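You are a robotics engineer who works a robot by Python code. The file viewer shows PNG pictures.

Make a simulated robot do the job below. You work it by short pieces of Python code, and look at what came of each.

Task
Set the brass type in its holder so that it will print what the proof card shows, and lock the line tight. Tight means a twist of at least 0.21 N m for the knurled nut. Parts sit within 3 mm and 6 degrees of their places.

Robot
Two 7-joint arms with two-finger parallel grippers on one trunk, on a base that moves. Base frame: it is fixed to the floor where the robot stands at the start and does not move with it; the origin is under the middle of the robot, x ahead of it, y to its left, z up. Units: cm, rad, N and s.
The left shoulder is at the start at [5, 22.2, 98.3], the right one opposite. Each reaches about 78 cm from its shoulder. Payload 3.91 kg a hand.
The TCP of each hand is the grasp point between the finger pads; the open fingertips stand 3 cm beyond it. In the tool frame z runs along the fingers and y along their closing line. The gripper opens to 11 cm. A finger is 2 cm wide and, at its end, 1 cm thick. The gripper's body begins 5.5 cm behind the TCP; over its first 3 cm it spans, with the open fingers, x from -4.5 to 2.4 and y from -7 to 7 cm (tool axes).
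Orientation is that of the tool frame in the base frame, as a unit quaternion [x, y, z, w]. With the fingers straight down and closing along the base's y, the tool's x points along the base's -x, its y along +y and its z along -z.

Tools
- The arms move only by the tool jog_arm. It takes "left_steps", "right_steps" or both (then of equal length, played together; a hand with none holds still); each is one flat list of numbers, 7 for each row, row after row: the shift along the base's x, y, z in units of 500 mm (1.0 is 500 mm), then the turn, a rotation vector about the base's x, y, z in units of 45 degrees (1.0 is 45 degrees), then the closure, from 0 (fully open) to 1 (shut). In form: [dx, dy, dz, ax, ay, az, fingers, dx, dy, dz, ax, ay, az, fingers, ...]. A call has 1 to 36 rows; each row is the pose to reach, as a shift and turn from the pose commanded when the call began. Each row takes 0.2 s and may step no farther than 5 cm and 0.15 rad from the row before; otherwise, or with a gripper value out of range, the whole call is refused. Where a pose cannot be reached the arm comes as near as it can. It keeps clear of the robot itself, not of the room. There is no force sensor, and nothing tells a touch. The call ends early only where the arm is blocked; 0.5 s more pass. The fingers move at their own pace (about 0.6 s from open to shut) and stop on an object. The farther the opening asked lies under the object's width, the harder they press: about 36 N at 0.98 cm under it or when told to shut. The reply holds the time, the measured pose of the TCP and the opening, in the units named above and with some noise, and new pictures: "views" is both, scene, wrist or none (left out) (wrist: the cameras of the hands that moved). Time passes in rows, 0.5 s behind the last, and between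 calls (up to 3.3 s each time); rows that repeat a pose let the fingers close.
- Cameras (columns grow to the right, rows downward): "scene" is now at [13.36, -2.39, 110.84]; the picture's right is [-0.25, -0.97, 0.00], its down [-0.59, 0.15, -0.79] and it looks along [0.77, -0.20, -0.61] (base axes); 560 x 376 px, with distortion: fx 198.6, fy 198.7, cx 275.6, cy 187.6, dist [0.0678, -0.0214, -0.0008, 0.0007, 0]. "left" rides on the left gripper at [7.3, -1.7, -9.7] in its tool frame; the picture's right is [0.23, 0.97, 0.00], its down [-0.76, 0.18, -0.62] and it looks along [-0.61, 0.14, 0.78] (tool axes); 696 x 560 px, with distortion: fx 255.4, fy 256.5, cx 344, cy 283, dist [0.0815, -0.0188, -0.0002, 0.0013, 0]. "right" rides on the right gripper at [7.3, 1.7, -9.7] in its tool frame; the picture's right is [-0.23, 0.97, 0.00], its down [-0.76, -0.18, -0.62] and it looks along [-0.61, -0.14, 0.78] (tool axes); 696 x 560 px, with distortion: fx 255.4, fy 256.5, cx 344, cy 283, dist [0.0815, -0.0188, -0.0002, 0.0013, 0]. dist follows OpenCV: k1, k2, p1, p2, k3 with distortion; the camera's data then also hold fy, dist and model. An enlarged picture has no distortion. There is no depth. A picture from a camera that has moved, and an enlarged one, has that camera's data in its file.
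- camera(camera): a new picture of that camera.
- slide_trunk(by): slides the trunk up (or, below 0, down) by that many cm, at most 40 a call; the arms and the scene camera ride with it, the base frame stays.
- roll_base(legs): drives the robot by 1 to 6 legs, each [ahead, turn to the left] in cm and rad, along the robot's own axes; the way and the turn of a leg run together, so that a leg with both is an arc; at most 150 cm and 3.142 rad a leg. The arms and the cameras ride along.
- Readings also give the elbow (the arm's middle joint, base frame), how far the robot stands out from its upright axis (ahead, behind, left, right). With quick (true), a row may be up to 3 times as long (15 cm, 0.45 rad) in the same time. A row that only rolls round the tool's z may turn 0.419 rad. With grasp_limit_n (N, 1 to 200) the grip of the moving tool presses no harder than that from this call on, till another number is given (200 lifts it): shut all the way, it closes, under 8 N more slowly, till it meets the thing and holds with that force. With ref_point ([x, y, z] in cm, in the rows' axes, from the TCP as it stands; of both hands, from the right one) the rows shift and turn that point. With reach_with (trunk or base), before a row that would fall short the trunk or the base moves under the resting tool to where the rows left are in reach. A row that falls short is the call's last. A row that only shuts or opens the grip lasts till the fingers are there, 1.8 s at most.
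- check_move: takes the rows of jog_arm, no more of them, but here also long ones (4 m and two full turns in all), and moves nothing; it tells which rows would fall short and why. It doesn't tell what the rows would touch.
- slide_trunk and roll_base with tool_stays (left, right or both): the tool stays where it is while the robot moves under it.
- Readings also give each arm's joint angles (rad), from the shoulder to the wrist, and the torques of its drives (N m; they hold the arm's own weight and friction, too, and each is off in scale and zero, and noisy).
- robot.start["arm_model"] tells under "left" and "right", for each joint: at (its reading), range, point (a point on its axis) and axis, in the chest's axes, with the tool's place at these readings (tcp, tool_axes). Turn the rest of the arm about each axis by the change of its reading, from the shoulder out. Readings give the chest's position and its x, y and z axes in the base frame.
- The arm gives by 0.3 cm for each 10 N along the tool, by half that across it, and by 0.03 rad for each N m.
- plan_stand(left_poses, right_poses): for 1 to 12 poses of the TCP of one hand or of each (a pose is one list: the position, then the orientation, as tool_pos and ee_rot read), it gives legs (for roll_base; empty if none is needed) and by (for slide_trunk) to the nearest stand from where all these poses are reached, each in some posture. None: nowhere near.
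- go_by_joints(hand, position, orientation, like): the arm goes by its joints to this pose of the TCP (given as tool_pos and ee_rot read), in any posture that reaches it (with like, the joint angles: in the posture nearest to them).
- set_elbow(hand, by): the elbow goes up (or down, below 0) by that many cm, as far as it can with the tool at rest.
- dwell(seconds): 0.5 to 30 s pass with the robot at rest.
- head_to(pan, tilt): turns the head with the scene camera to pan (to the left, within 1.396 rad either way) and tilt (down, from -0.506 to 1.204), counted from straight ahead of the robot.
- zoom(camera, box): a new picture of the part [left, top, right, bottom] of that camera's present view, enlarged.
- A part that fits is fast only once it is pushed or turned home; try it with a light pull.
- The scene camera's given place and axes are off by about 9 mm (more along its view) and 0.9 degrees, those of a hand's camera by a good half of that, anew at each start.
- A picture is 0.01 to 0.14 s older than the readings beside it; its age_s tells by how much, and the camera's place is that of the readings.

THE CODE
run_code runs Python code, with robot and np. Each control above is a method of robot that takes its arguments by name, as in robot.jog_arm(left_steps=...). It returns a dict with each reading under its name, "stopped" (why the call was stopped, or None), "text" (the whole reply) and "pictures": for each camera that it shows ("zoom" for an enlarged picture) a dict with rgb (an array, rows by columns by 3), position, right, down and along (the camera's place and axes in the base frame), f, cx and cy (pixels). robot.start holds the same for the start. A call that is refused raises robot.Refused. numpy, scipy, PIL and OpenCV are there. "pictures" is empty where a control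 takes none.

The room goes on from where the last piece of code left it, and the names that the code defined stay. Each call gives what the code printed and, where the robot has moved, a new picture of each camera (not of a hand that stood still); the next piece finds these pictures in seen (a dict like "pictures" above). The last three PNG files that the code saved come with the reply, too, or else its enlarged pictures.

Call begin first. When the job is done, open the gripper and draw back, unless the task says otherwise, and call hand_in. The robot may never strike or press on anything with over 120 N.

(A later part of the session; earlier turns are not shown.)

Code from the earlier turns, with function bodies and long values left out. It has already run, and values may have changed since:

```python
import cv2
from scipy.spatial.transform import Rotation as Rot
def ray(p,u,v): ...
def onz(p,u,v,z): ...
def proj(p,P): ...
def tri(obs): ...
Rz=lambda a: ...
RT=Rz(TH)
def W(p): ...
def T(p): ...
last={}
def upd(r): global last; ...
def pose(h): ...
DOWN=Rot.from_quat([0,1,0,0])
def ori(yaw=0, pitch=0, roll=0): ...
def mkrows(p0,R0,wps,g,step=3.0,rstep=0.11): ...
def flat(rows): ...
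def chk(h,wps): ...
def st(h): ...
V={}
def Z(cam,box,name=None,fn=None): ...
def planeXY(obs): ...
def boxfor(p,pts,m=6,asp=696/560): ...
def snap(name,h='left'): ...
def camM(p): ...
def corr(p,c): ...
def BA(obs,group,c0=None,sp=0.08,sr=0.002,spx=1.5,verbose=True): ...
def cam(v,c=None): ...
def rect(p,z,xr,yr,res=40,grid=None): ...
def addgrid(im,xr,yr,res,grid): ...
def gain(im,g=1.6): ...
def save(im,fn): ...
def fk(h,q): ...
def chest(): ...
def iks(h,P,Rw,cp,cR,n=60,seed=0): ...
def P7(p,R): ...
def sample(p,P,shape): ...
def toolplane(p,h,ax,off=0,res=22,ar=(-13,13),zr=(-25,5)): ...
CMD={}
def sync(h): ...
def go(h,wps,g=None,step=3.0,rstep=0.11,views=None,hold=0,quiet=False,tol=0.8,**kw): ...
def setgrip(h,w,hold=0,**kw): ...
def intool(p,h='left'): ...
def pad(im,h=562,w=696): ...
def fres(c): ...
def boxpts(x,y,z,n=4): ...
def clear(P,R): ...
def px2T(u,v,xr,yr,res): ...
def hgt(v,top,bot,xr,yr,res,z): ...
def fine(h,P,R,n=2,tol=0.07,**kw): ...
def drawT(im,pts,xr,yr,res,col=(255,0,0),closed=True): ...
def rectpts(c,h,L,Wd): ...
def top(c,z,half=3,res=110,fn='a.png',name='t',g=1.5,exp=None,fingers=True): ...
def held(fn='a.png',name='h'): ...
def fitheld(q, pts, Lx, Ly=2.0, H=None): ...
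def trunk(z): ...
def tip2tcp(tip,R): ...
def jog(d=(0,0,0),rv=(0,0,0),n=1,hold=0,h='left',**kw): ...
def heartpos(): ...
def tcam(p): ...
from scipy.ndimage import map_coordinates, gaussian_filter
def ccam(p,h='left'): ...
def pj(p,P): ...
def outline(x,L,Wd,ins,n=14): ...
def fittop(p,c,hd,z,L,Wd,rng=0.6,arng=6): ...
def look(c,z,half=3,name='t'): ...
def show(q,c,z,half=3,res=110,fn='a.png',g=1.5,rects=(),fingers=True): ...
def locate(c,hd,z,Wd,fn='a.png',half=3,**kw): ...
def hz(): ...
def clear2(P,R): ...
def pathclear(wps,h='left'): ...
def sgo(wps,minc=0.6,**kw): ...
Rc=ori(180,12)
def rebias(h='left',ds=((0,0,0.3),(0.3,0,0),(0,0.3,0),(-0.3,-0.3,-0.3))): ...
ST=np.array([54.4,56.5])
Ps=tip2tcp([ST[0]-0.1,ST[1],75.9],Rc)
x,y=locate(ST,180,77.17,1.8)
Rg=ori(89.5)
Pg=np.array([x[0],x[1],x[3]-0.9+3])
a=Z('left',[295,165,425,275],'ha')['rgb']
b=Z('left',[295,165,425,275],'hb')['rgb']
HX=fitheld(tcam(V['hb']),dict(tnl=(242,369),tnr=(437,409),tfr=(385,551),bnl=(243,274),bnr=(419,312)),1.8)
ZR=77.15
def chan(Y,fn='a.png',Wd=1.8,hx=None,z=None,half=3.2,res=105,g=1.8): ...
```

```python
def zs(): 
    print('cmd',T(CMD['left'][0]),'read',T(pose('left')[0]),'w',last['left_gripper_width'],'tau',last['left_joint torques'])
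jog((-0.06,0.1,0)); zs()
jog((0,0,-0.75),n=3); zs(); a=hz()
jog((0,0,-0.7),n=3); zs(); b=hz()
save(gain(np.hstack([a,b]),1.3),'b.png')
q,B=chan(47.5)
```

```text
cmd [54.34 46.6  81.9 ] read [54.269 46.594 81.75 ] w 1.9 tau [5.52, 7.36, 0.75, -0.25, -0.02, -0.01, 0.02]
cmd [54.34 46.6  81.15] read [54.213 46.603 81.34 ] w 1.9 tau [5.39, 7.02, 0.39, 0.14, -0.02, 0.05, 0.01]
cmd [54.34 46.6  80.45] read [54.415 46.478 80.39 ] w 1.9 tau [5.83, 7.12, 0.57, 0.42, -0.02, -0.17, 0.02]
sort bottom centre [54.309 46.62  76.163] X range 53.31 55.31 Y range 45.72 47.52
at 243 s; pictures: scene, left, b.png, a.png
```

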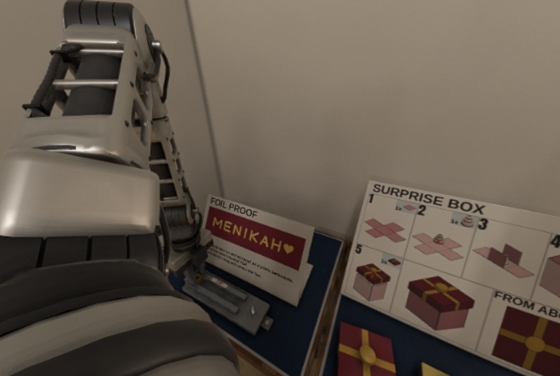

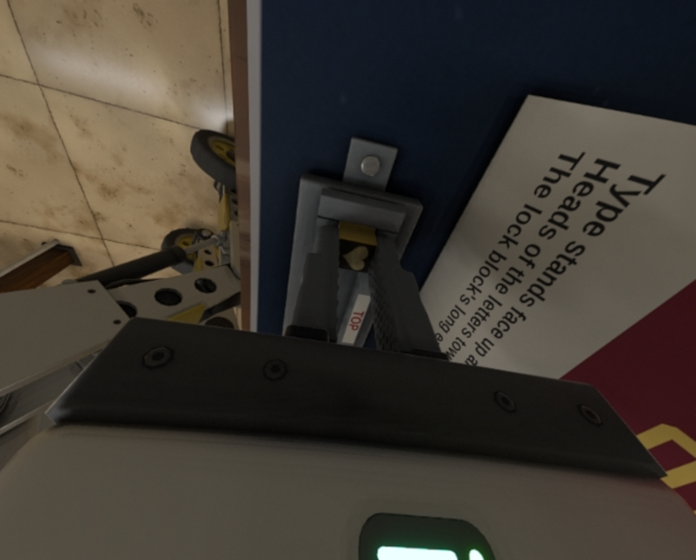

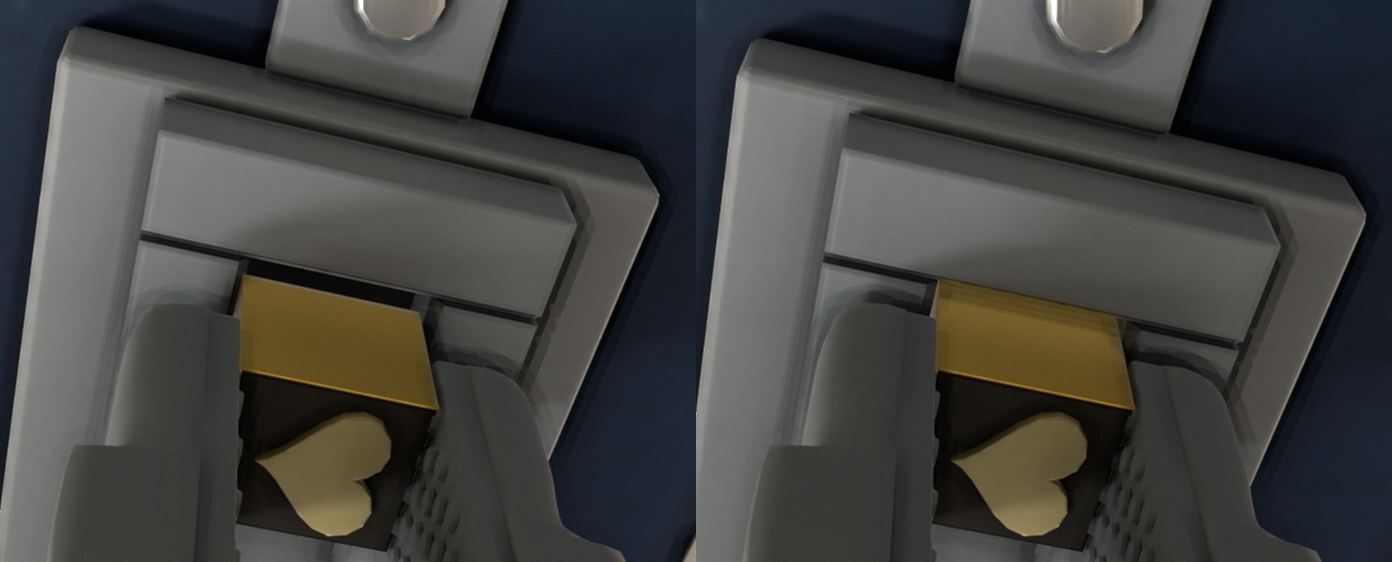

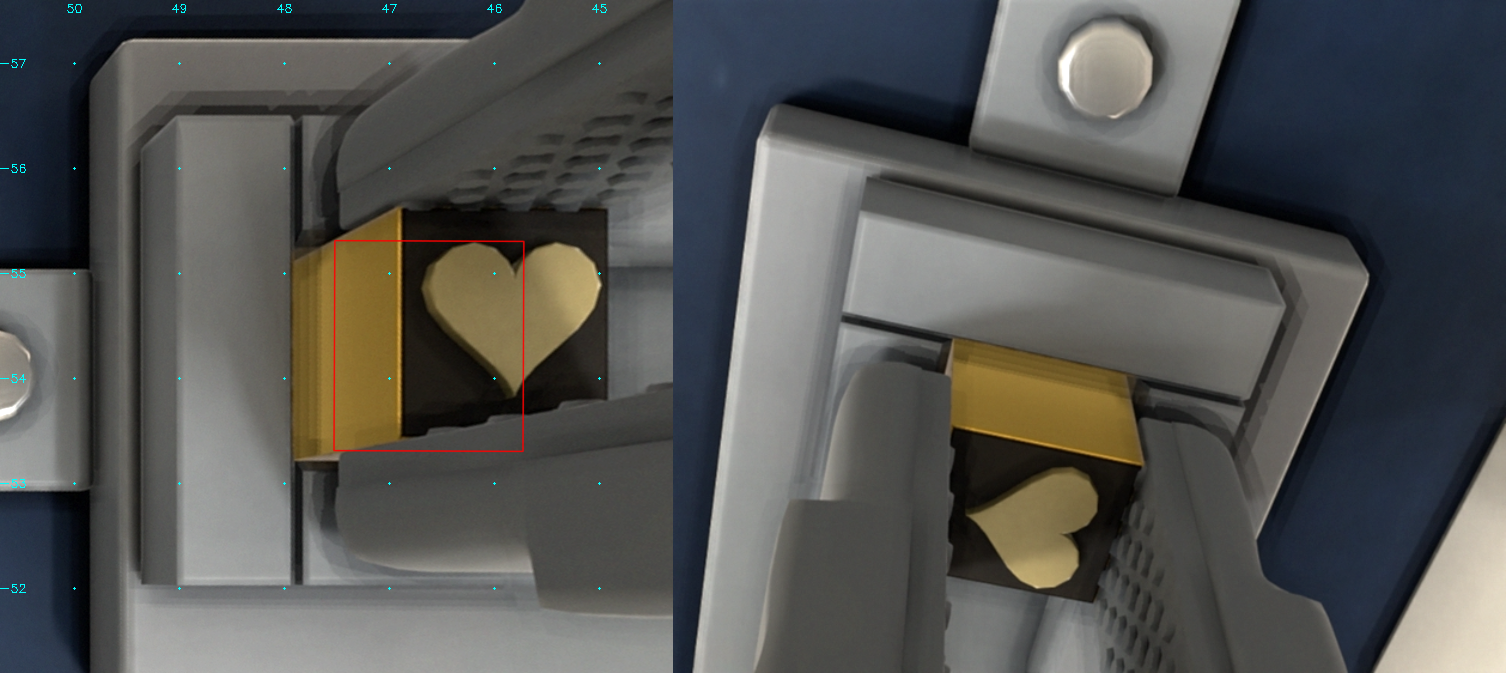

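```python
jog((0,0.2,-0.1)); zs()
jog((0,0.2,0)); zs(); a=hz()
jog((0,0.0,-0.1)); zs()
setgrip('left',2.8,hold=1); b=hz()
save(gain(np.hstack([a,b]),1.3),'b.png')
jog((0,0,3),n=3)
go('left',[([54.4,41,84],ori(270))])
x,y=locate([54.3,46.9],0,78.15,1.8)
```

```text
cmd [54.34 46.8  80.35] read [54.345 46.761 80.41 ] w 1.9 tau [4.55, 7.12, 0.68, -0.24, 0.03, -0.11, 0.04]
cmd [54.34 47.   80.35] read [54.345 46.761 80.47 ] w 1.9 tau [4.83, 7.3, -0.15, -1.38, -0.03, -0.5, -0.01]
cmd [54.34 47.   80.25] read [54.345 46.761 80.47 ] w 1.9 tau [3.96, 7.17, 0.46, -0.47, 0.11, -0.5, 0.06]
width 2.82
left T [54.226 40.73  83.81 ] ypr [-90.119  -0.104  -0.204] w 2.82 elbow [ 54.565  40.791 131.71 ] q [-0.559, 2.484, -0.778, 2.391, 0.005, -0.08, 0.97]
free z [54.482 47.132 -0.181 78.579] fixed z [54.548 47.105 -0.181 78.15 ] score 28.8 | cmd-cam minus read-cam [0.066 0.187 0.098]
at 247 s; pictures: scene, left, b.png, a.png
```

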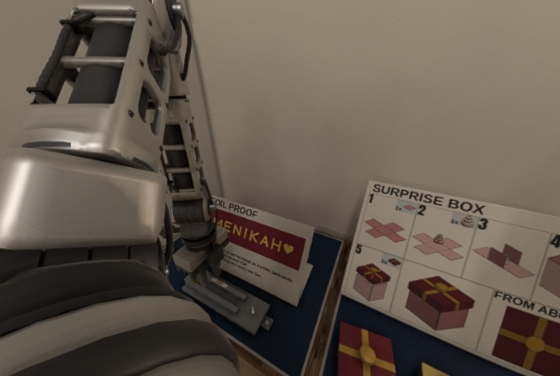

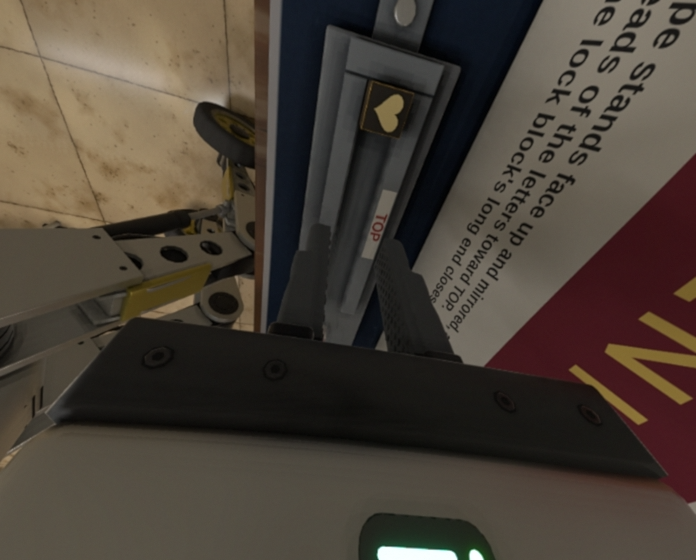

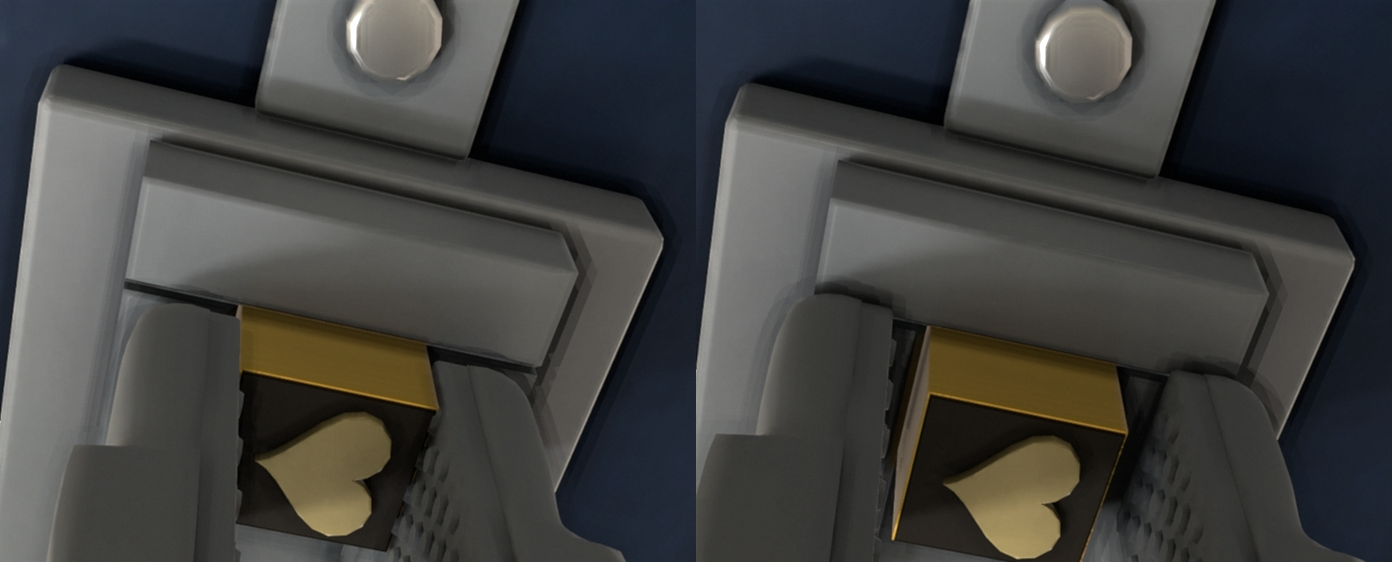

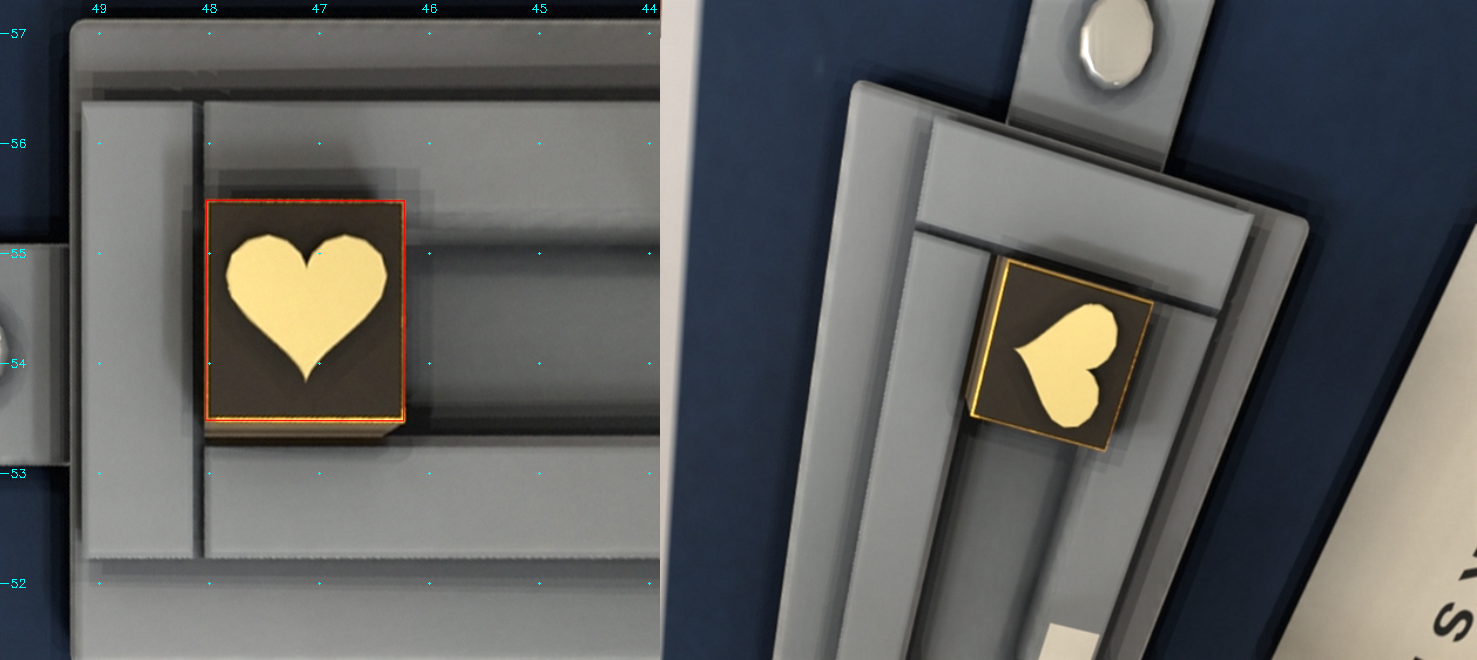

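```python
def fore_clear():
    # forearm axis distance to the card's top edge and elbow to wall
    e=T(last['left_elbow']); p,R=pose('left'); w=T(p+R.apply([0,0,-19]))
    Q=e+(w-e)*np.linspace(0,1,30)[:,None]
    d=np.sqrt((Q[:,0]-70.4)**2+(Q[:,2]-92.8)**2+np.maximum(Q[:,1]-55,0)**2).min()
    return round(d,1),round(69.4-e[1],1)
def toback(P,R,zc=99):
    p=T(CMD['left'][0]); Rn=CMD['left'][1]
    sgo([([max(p[0],55),max(p[1],44),max(p[2],86)],Rn),([58,47,92],Rn),([64,48,zc],Rn)],step=3,quiet=True)
    yaw0=(RT.inv()*Rn*DOWN.inv()).as_euler('ZYX',degrees=True)[0]%360
    return yaw0
def turn_to(P,y0,y1,pitch=0):
    p=T(CMD['left'][0]); n=int(abs(y1-y0)//80)+1
    wps=[(p+(np.array(P)-p)*i/n,ori(y0+(y1-y0)*i/n,pitch*i/n)) for i in range(1,n+1)]
    sgo(wps,step=3,rstep=0.13)
y0=toback(None,None)
upd(robot.set_elbow(hand='left',by=-15)); st('left')
turn_to([78,47.8,99],y0,167)
setgrip('left',2.9)
sgo([([78.5,47.8,84],ori(167))],step=2.5); print(fore_clear())
x,y=locate([78.5,47.75],77,77.9,1.8)
```

```text
clearance back,left,card [20.7 12.   4.3]
left T [64.145 47.697 98.97 ] ypr [-90.017   0.05   -0.154] w 2.82 elbow [ 36.9    56.475 120.98 ] q [0.941, 2.04, -1.016, 1.981, -1.328, 1.449, 1.95]
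clearance back,left,card [ 2.3 11.4  2.9]
left T [78.088 47.625 98.95 ] ypr [167.056   0.057   0.152] w 2.82 elbow [ 50.299  53.475 111.24 ] q [0.958, 1.456, -0.717, 1.395, -1.681, 1.799, 0.052]
width 2.86
clearance back,left,card [ 1.8 15.6  2.9]
left T [78.388 47.893 84.11 ] ypr [167.056  -0.047   0.104] w 2.86 elbow [ 51.001  53.206 109.2  ] q [0.682, 1.403, -0.864, 1.319, -1.655, 1.372, 0.028]
(np.float64(11.8), np.float64(16.2))
free z [78.648 47.716 78.357 78.037] fixed z [78.584 47.71  78.357 77.9  ] score 27.4 | cmd-cam minus read-cam [ 0.007 -0.037 -0.149]
at 257 s; pictures: scene, left, a.png
```

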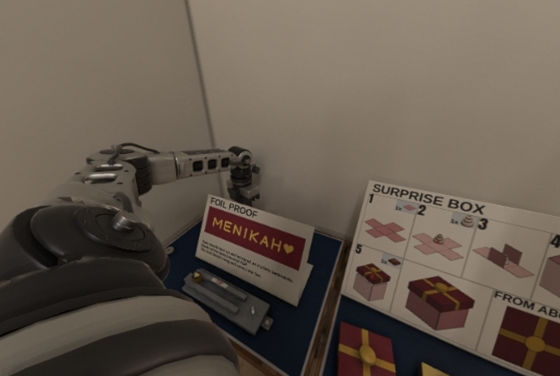

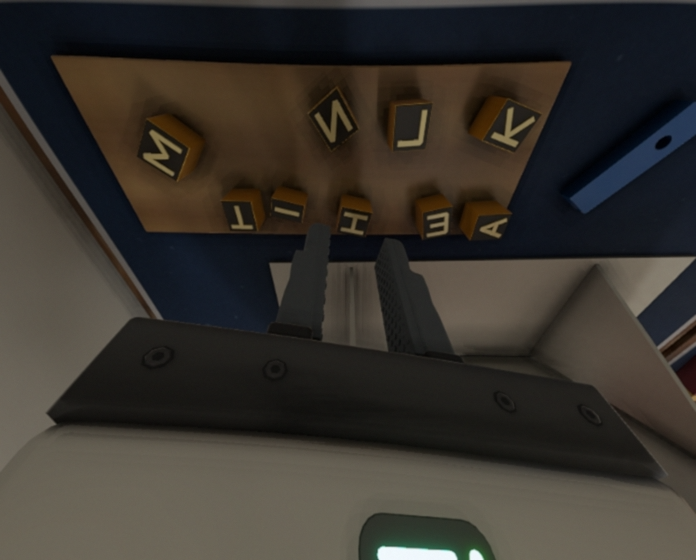

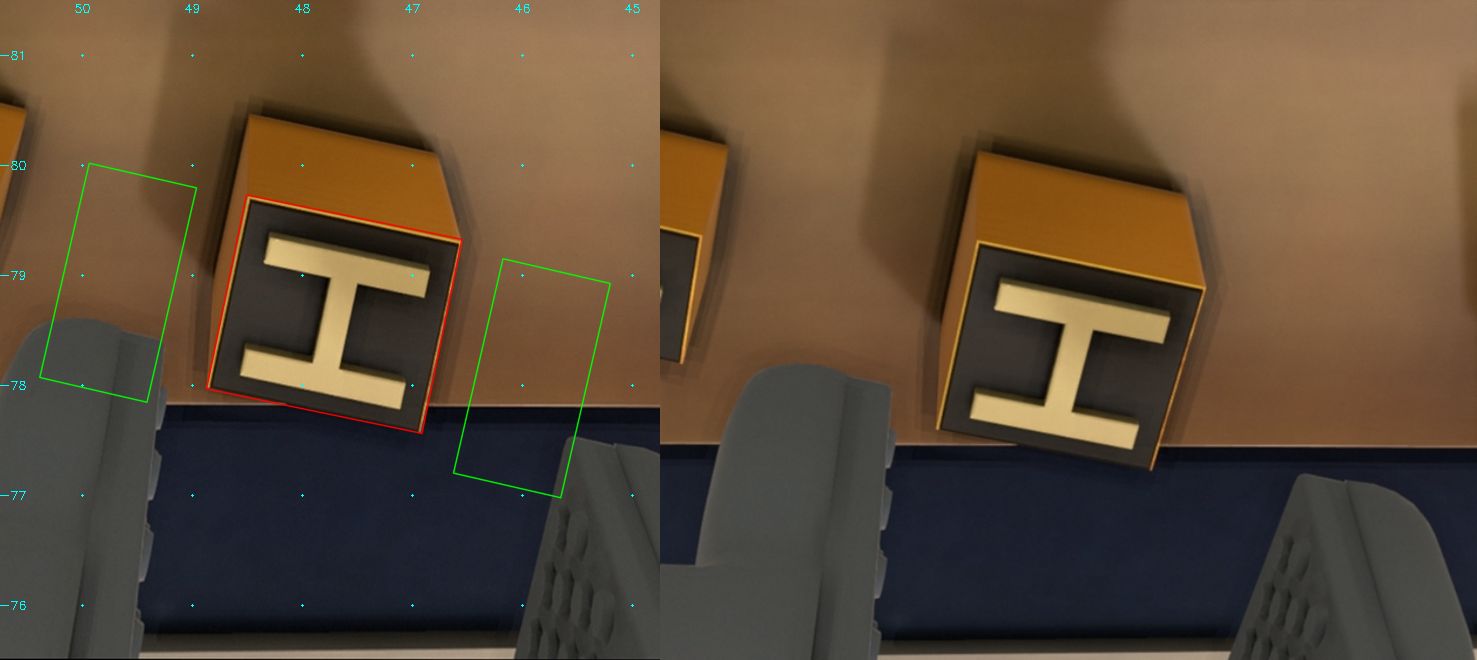

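```python
def grasp(c,ztop,R,off=0.3,depth=1.05,force=30,lift=3.4):
    xt=T(R.apply([1,0,0])); xt[2]=0; xt/=np.linalg.norm(xt)
    tip=np.array([c[0],c[1],ztop-depth])-off*xt; P=tip2tcp(tip,R)
    sgo([(P+[0,0,2.2],R)],step=1.5,quiet=True)
    go('left',[(P,R)],step=0.8,quiet=True); zs()
    a=hz()
    setgrip('left',0,hold=2,grasp_limit_n=force)
    sgo([(P+[0,0,lift],R)],step=1.0)
    q=Z('left',[295,165,425,275],'hb'); save(gain(np.hstack([a,q['rgb']]),1.4),'a.png')
    return P
Pg=grasp([78.62,47.71],77.97,ori(168.3))
```

```text
clearance back,left,card [ 1.8 15.6  2.8]
cmd [78.326 47.771 79.92 ] read [78.375 47.723 79.72 ] w 2.86 tau [7.82, 9.26, 5.9, 0.86, -0.02, -0.16, 0.06]
width 1.92
clearance back,left,card [ 2.  15.7  2.8]
left T [78.25  47.657 83.42 ] ypr [168.592   0.046  -0.105] w 1.92 elbow [ 50.726  53.142 108.69 ] q [0.661, 1.405, -0.866, 1.328, -1.653, 1.349, 0.061]
at 261 s; pictures: scene, left, a.png
```

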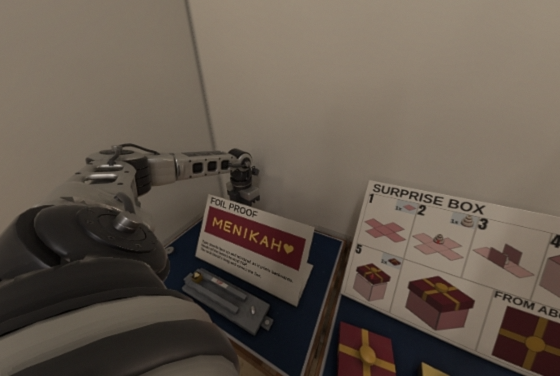

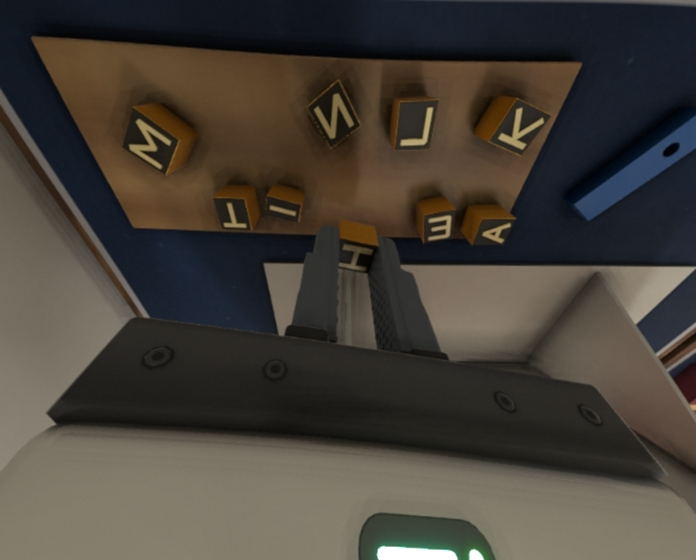

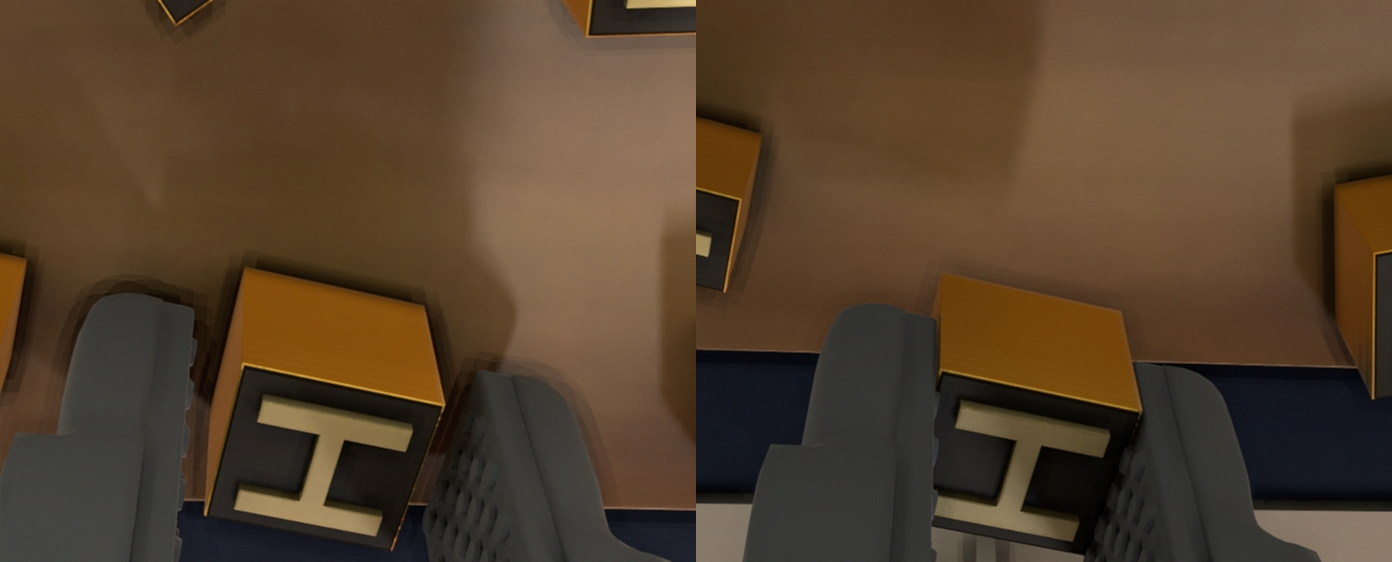

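```python
HX=fitheld(tcam(V['hb']),dict(tnl=(245,372),tnr=(444,412),tfr=(388,556),bnl=(245,273),bnr=(425,313)),1.8)
R180=ori(180)
def lowroute(R=R180,z=83.5):
    sgo([([77.6,58,z],R),([75,62.1,z],R)],step=2,quiet=True)
    sgo([([66,62.1,z],R),([59,62.1,z],R),([54.6,56,z],R)],step=2); print(fore_clear())
lowroute()
ZR=77.25
sgo([([54.4,52,84],ori(225)),([54.4,46,84],ori(270))],step=2)
sgo([([54.35,44.4,84],ori(270)),([54.35,44.4,82.0],ori(270))],step=1.0)
q,B=chan(45.3)
```

```text
top centre [ 0.118 -0.034  1.909] H 2.112 tilt,yaw deg [0.921 0.537] res [-1.3 -1.4 -0.6  1.3  1.6  0.1  1.6  0.1 -1.1 -0. ]
clearance back,left,card [2.  1.7 2.3]
clearance back,left,card [5.9 1.7 1.3]
left T [54.708 55.811 83.56 ] ypr [179.982  -0.253   0.038] w 1.92 elbow [ 39.669  53.938 127.31 ] q [0.396, 2.164, -1.471, 1.97, -1.173, 0.518, -0.012]
(np.float64(18.6), np.float64(15.5))
clearance back,left,card [26.3  7.8  5.4]
left T [54.287 45.854 84.07 ] ypr [-89.863  -0.      0.   ] w 1.92 elbow [ 51.61   44.367 131.65 ] q [-0.389, 2.389, -0.977, 2.281, -0.883, 0.051, 1.682]
clearance back,left,card [30.3 14.   4.6]
left T [54.219 44.297 82.05 ] ypr [-89.915   0.05   -0.154] w 1.92 elbow [ 54.927  42.71  129.67 ] q [-0.588, 2.405, -0.862, 2.29, -0.829, -0.079, 1.709]
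sort bottom centre [54.316 44.552 77.979] X range 53.31 55.32 Y range 43.64 45.46
at 271 s; pictures: scene, left, a.png
```

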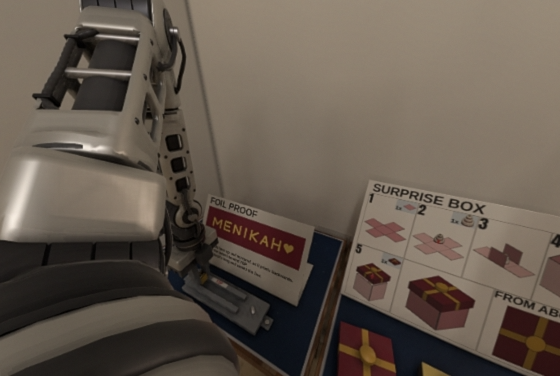

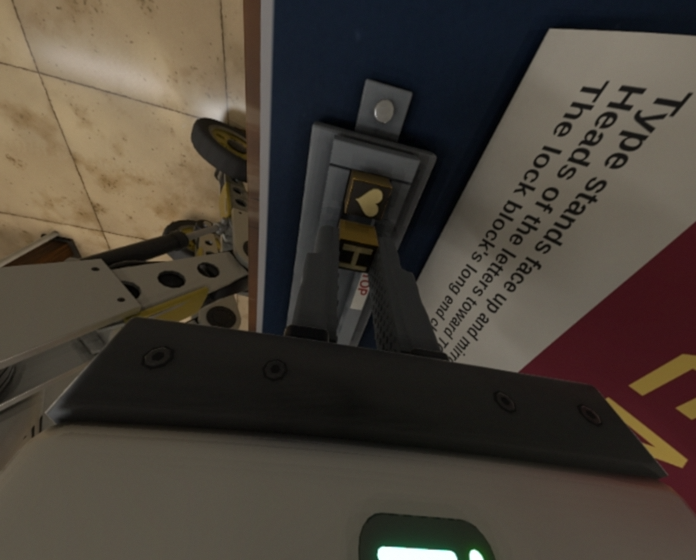

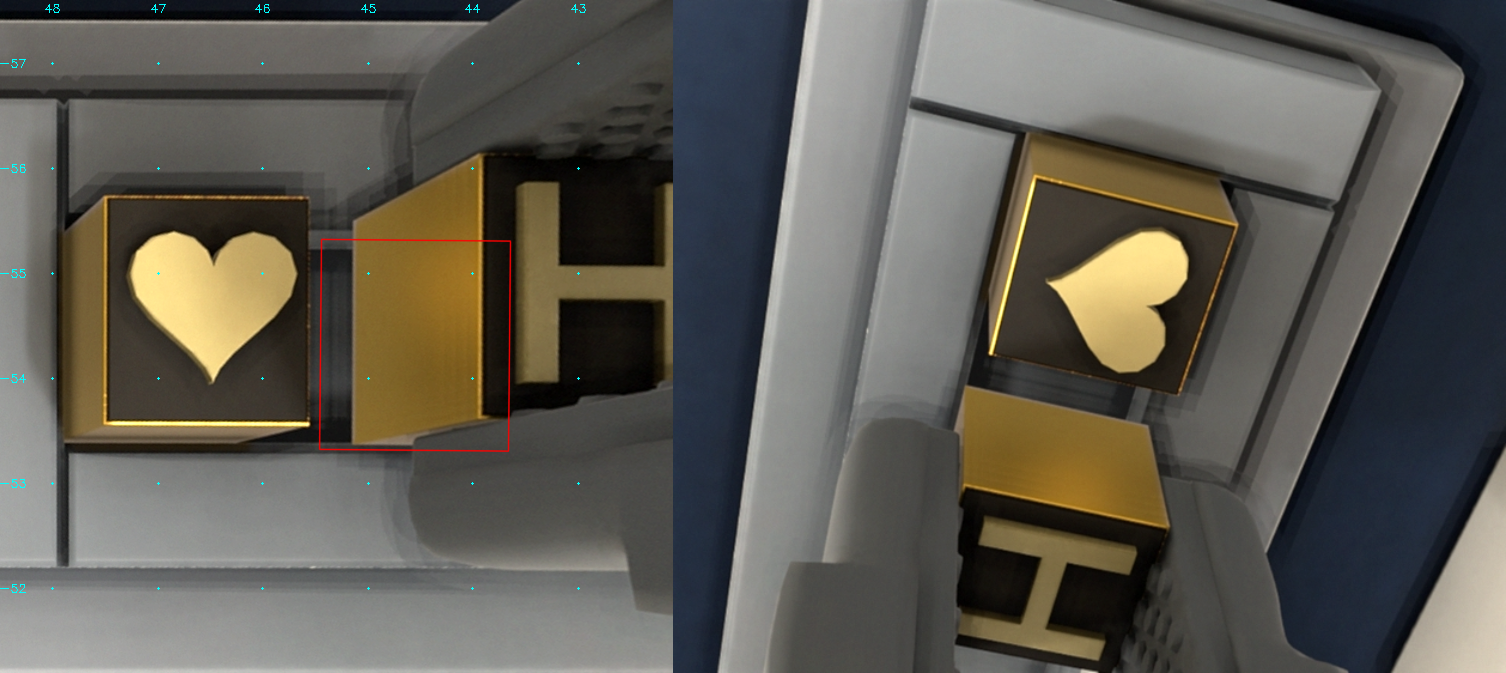

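```python
def railc(q,Ya,Yb,z=None):
    z=ZR if z is None else z
    im=rect(q,z,(51.5,57.3),(Ya,Yb),100).astype(float).mean(2).mean(1); g=np.gradient(gaussian_filter(im,1.0)); X=57.3-np.arange(len(im))/100
    m=(X>56.2)&(X<57.0); far=X[m][np.argmax(g[m])]
    m=(np.abs(X-(far-4.47))<0.15); near=X[m][np.argmin(g[m])]
    print('rails far,near',round(far,3),round(near,3),'centre',round((far+near)/2,3),'width',round(far-near,3)); return (far+near)/2
xc=railc(q,45.2,46.8)
xn,yn,f=fittop(q,[54.4,47.0],0,78.45,2.0,1.8); print(xn,yn,f)
def insert(dx,dz,dy,press=0.15):
    jog((dx,0,0)); jog((0,0,dz/2),n=3); zs(); jog((0,0,dz/2),n=3); zs(); a=hz()
    if dy>0.25: jog((0,dy-0.2,0),n=int(dy/0.3)+1); zs()
    jog((0,0.2+press,0),n=2); zs(); b=hz()
    save(gain(np.hstack([a,b]),1.3),'b.png')
insert(xc-B[:,0].mean(),-1.65,0.64)
```

```text
rails far,near 56.66 52.19 centre 54.425 width 4.47
[54.436 46.951 -0.27  78.433] [54.433 46.956 -0.27  78.45 ] 26.30425935475386
cmd [54.459 44.4   81.175] read [54.379 44.314 81.2  ] w 1.92 tau [6.04, 6.39, 0.57, 0.27, 0.12, -0.12, 0.06]
cmd [54.459 44.4   80.35 ] read [54.373 44.409 80.4  ] w 1.92 tau [6.29, 6.24, 1.21, -0.83, 0.04, -0.59, 0.01]
cmd [54.459 44.84  80.35 ] read [54.348 44.749 80.27 ] w 1.92 tau [6.88, 6.62, 0.85, -1.19, 0.03, -0.57, 0.03]
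cmd [54.459 45.19  80.35 ] read [54.32  45.025 80.27 ] w 1.92 tau [6.1, 7.77, -0.82, -2.91, 0.04, -0.42, -0.04]
at 275 s; pictures: scene, left, b.png
```

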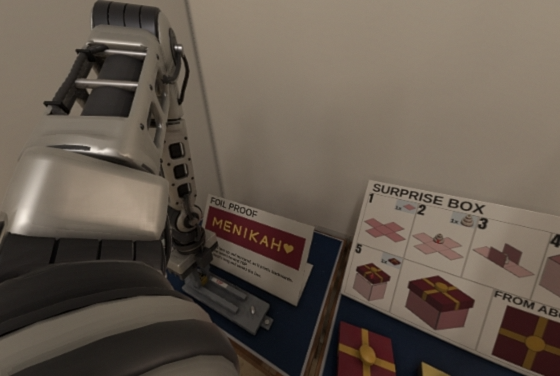

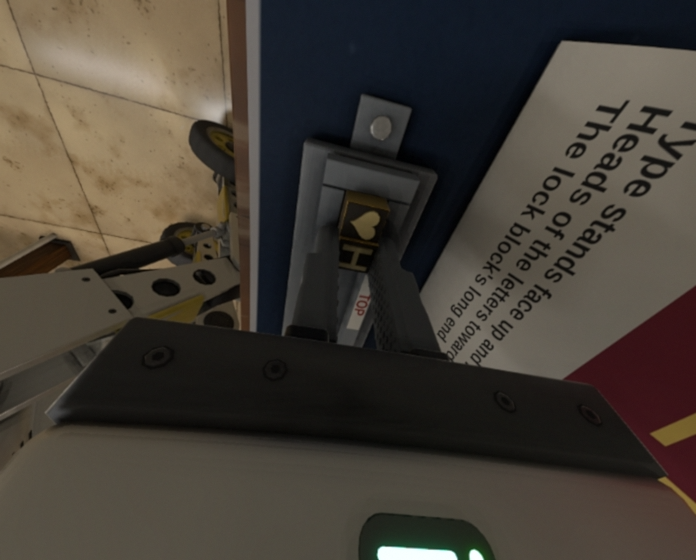

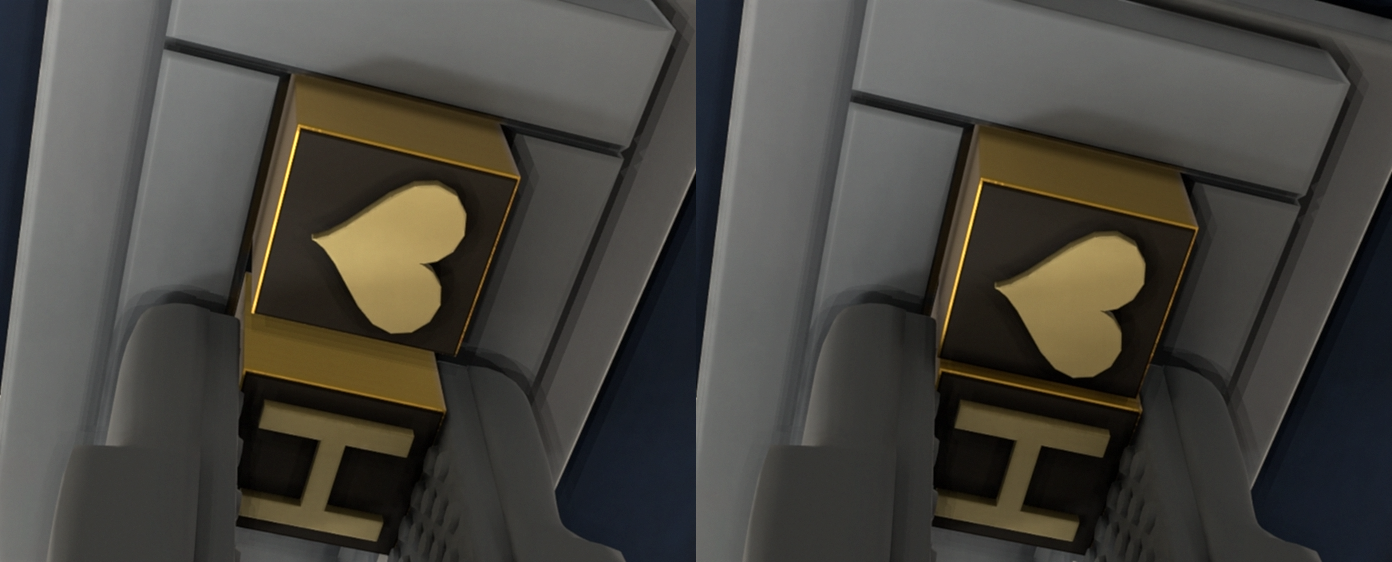

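```python
def release_look(Yc,fn='a.png',half=4):
    jog((0,-0.1,0)); setgrip('left',2.8,hold=1); jog((0,0,2.5),n=3)
    p=T(CMD['left'][0]); go('left',[([54.4,max(Yc-5,38.5),83.5],ori(270))])
    q=look([54.4,Yc],78.4,half); show(q,[54.4,Yc],78.4,half,res=80,fn=fn,fingers=False); return q
q=release_look(46)
print(fittop(q,[54.4,47.0],0,78.45,2.0,1.8)[1],fittop(q,[54.4,45.2],0,78.45,2.0,1.8)[1])
```

```text
width 2.79
left T [54.376 41.    83.19 ] ypr [-90.018  -0.31   -0.356] w 2.79 elbow [ 56.537  39.01  131.07 ] q [-0.646, 2.536, -0.766, 2.375, -0.796, -0.119, 1.806]
[54.324 46.817 -0.156 78.45 ] [54.34  44.994 -0.212 78.45 ]
at 278 s; pictures: scene, left, a.png
```

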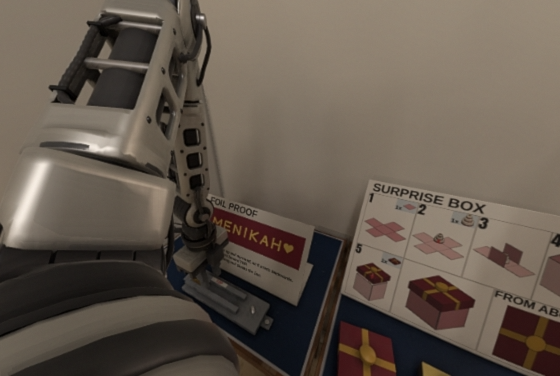

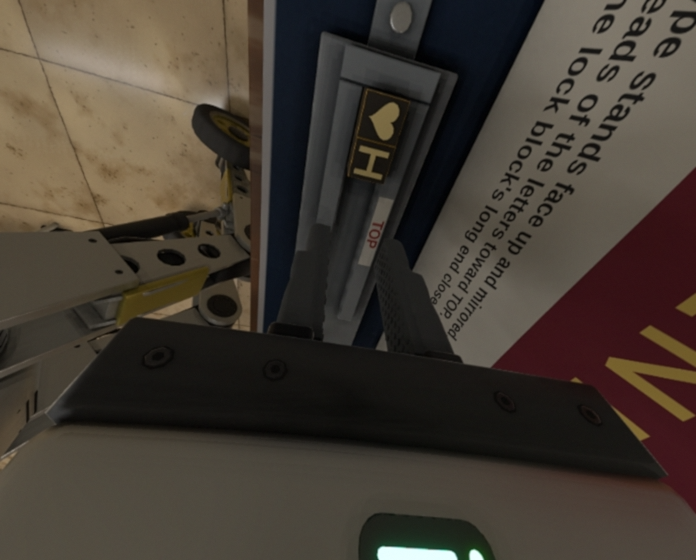

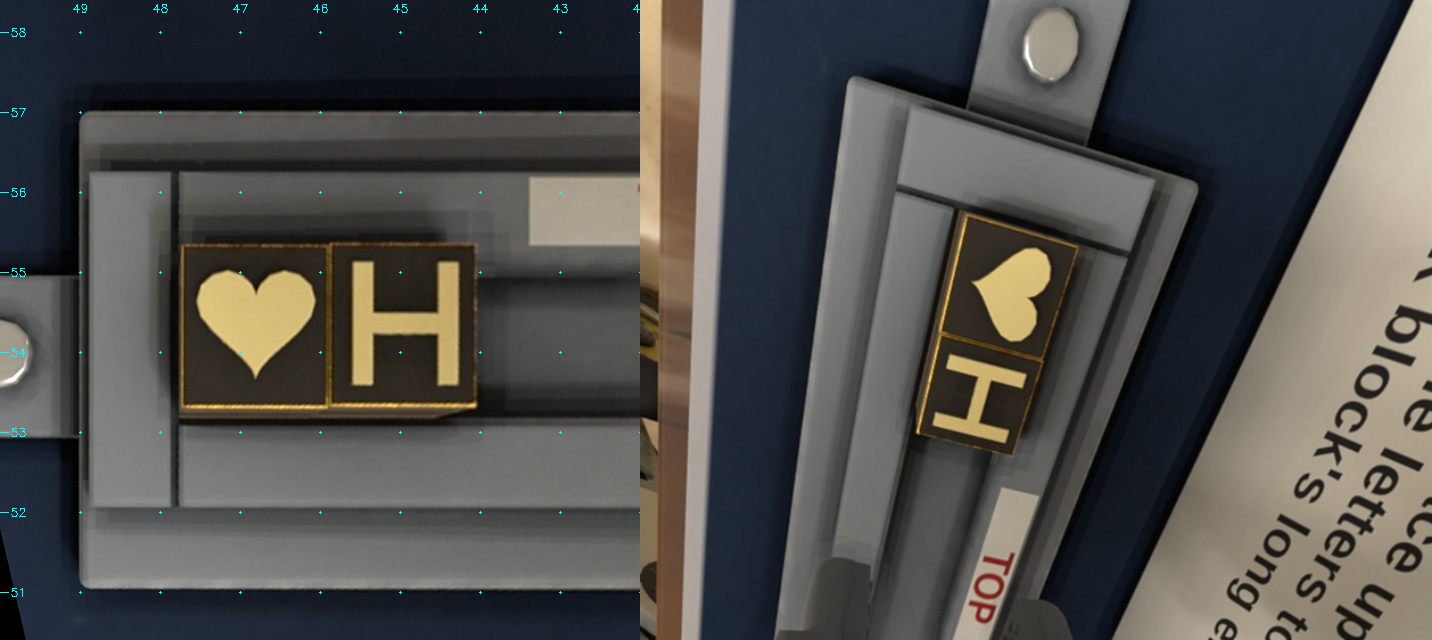

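```python
def goback(P,yaw,pitch=0,w=2.9):
    y0=toback(None,None)
    upd(robot.set_elbow(hand='left',by=float(np.clip(116-last['left_elbow'][2],-20,0))))
    turn_to([min(P[0],78),P[1],99],y0,yaw,pitch)
    if abs(last['left_gripper_width']-w)>0.15: setgrip('left',w)
    sgo([([P[0],P[1],94],ori(yaw,pitch)),(P,ori(yaw,pitch))],step=2.5); print(fore_clear())
goback([78.3,38.8,84],90)
x,y=locate([78.1,38.8],90,77.95,1.8)
```

```text
clearance back,left,card [20.7 12.   4.3]
clearance back,left,card [ 6.6 12.   2.9]
left T [78.119 38.936 99.11 ] ypr [89.881 -0.104 -0.204] w 2.79 elbow [ 52.739  52.071 112.94 ] q [1.321, 1.384, -1.147, 1.569, -1.616, 1.745, -1.025]
clearance back,left,card [ 6.4 25.6  1.9]
left T [78.104 38.888 84.02 ] ypr [89.881 -0.052 -0.102] w 2.79 elbow [ 53.041  51.4   109.98 ] q [1.028, 1.337, -1.276, 1.497, -1.676, 1.326, -1.04]
(np.float64(11.9), np.float64(18.0))
free z [78.378 38.577 92.043 78.248] fixed z [78.336 38.711 92.043 77.95 ] score 28.4 | cmd-cam minus read-cam [ 0.117 -0.24  -0.049]
at 290 s; pictures: scene, left, a.png
```

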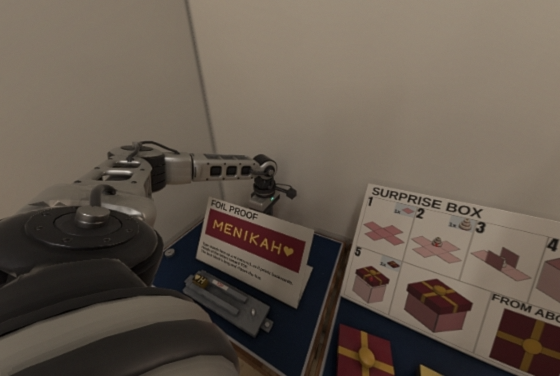

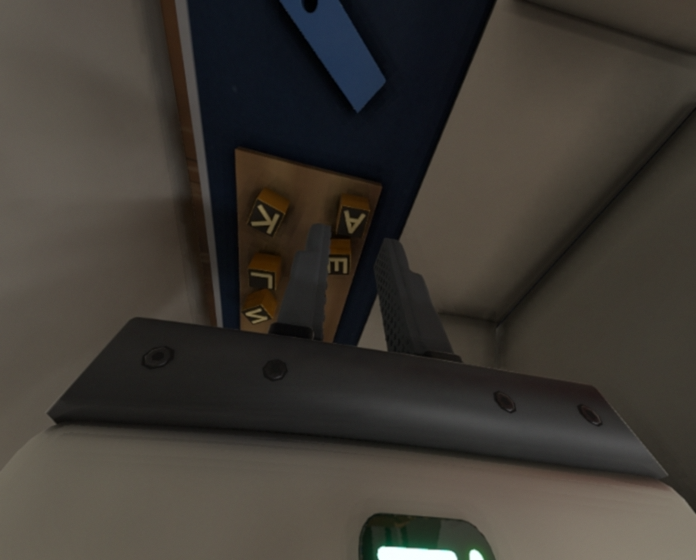

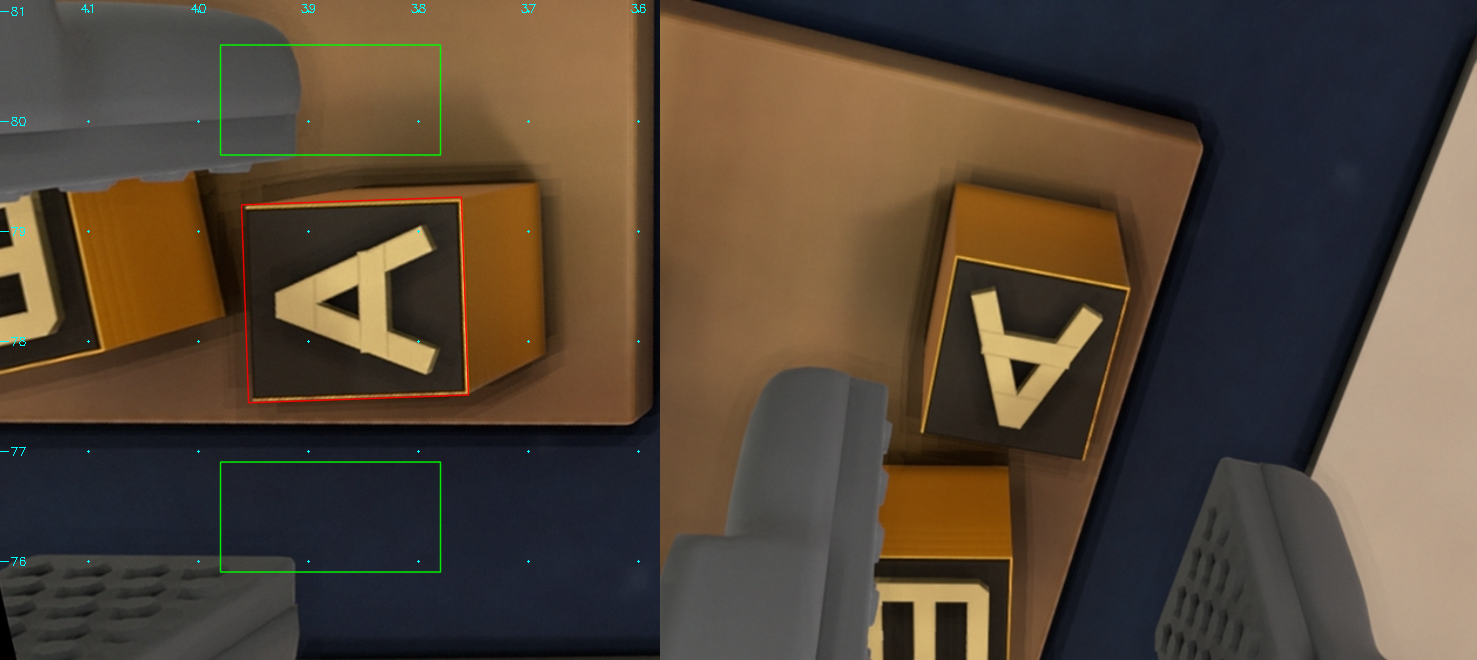

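```python
Pg=grasp([78.36,38.65],78.1,ori(92),off=0,depth=1.4,lift=3.8)
sgo([([78.6,41,83.6],ori(135)),([78.2,44,83.6],ori(180))],step=2)
lowroute()
def putdown(R,tipz,c=ST,w=3.0):
    P=tip2tcp([c[0],c[1],tipz],R)
    sgo([(P+[0,0,3.5],R),(P+[0,0,1.2],R)],step=1.5,quiet=True); rebias()
    go('left',[(P+[0,0,0.4],R),(P,R)],step=0.4,quiet=True); zs(); a=hz()
    setgrip('left',w,hold=1); b=hz(); save(gain(np.hstack([a,b]),1.2),'b.png')
    go('left',[(P+[0,0,4],R)],step=1.5,quiet=True)
sgo([([54.4,56.5,83],ori(270))])
putdown(ori(270),76.7-0.85)
sgo([([ST[0],ST[1],83],ori(180))])
x,y=locate(ST,270,77.2,1.8,fn='c.png')
```

```text
clearance back,left,card [ 6.3 25.6  1.9]
cmd [78.36 38.65 79.7 ] read [78.413 38.531 79.87 ] w 2.79 tau [9.16, 5.94, 6.14, 1.23, 0.01, -0.14, 0.09]
width 1.7
clearance back,left,card [ 6.3 25.8  1.9]
left T [78.441 38.577 83.59 ] ypr [92.187 -0.256  0.007] w 1.7 elbow [ 53.369  51.119 109.91 ] q [1.016, 1.318, -1.264, 1.482, -1.684, 1.325, -0.998]
clearance back,left,card [ 1.8 19.8  1.6]
left T [78.311 43.981 83.69 ] ypr [-179.765    0.074    0.144] w 1.7 elbow [ 51.743  52.558 110.43 ] q [0.942, 1.388, -1.206, 1.401, -1.635, 1.302, 0.384]
clearance back,left,card [2.7 1.7 2.3]
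clearance back,left,card [5.9 1.7 1.3]
left T [54.487 55.91  83.45 ] ypr [-179.91    -0.257   -0.324] w 1.7 elbow [ 36.682  55.736 125.17 ] q [0.693, 2.131, -1.632, 1.96, -1.388, 0.653, 0.105]
(np.float64(18.7), np.float64(13.7))
clearance back,left,card [26.3  3.   5. ]
left T [54.339 56.557 82.9  ] ypr [-89.863   0.102  -0.052] w 1.7 elbow [ 38.451  54.969 125.98 ] q [0.538, 2.119, -1.571, 1.932, -1.269, 0.567, 1.599]
clearance back,left,card [30.3  3.5  3.7]
rebias [ 0.01   0.065 -0.093] [ 0.001  0.128 -0.017]
cmd [54.4  56.5  78.85] read [54.235 56.444 79.05 ] w 1.7 tau [0.89, 9.22, 3.61, -0.67, -0.04, -0.17, 0.09]
width 3.0
clearance back,left,card [26.5  2.8  5. ]
left T [54.428 56.349 83.08 ] ypr [-179.909   -0.074   -0.144] w 3.0 elbow [ 36.195  55.914 124.26 ] q [0.716, 2.128, -1.651, 1.943, -1.377, 0.661, 0.08]
free z [ 54.328  56.279 269.623  77.04 ] fixed z [ 54.402  56.304 269.623  77.2  ] score 22.9 | cmd-cam minus read-cam [-0.044  0.135 -0.021]
at 316 s; pictures: scene, left, a.png, b.png, c.png
```

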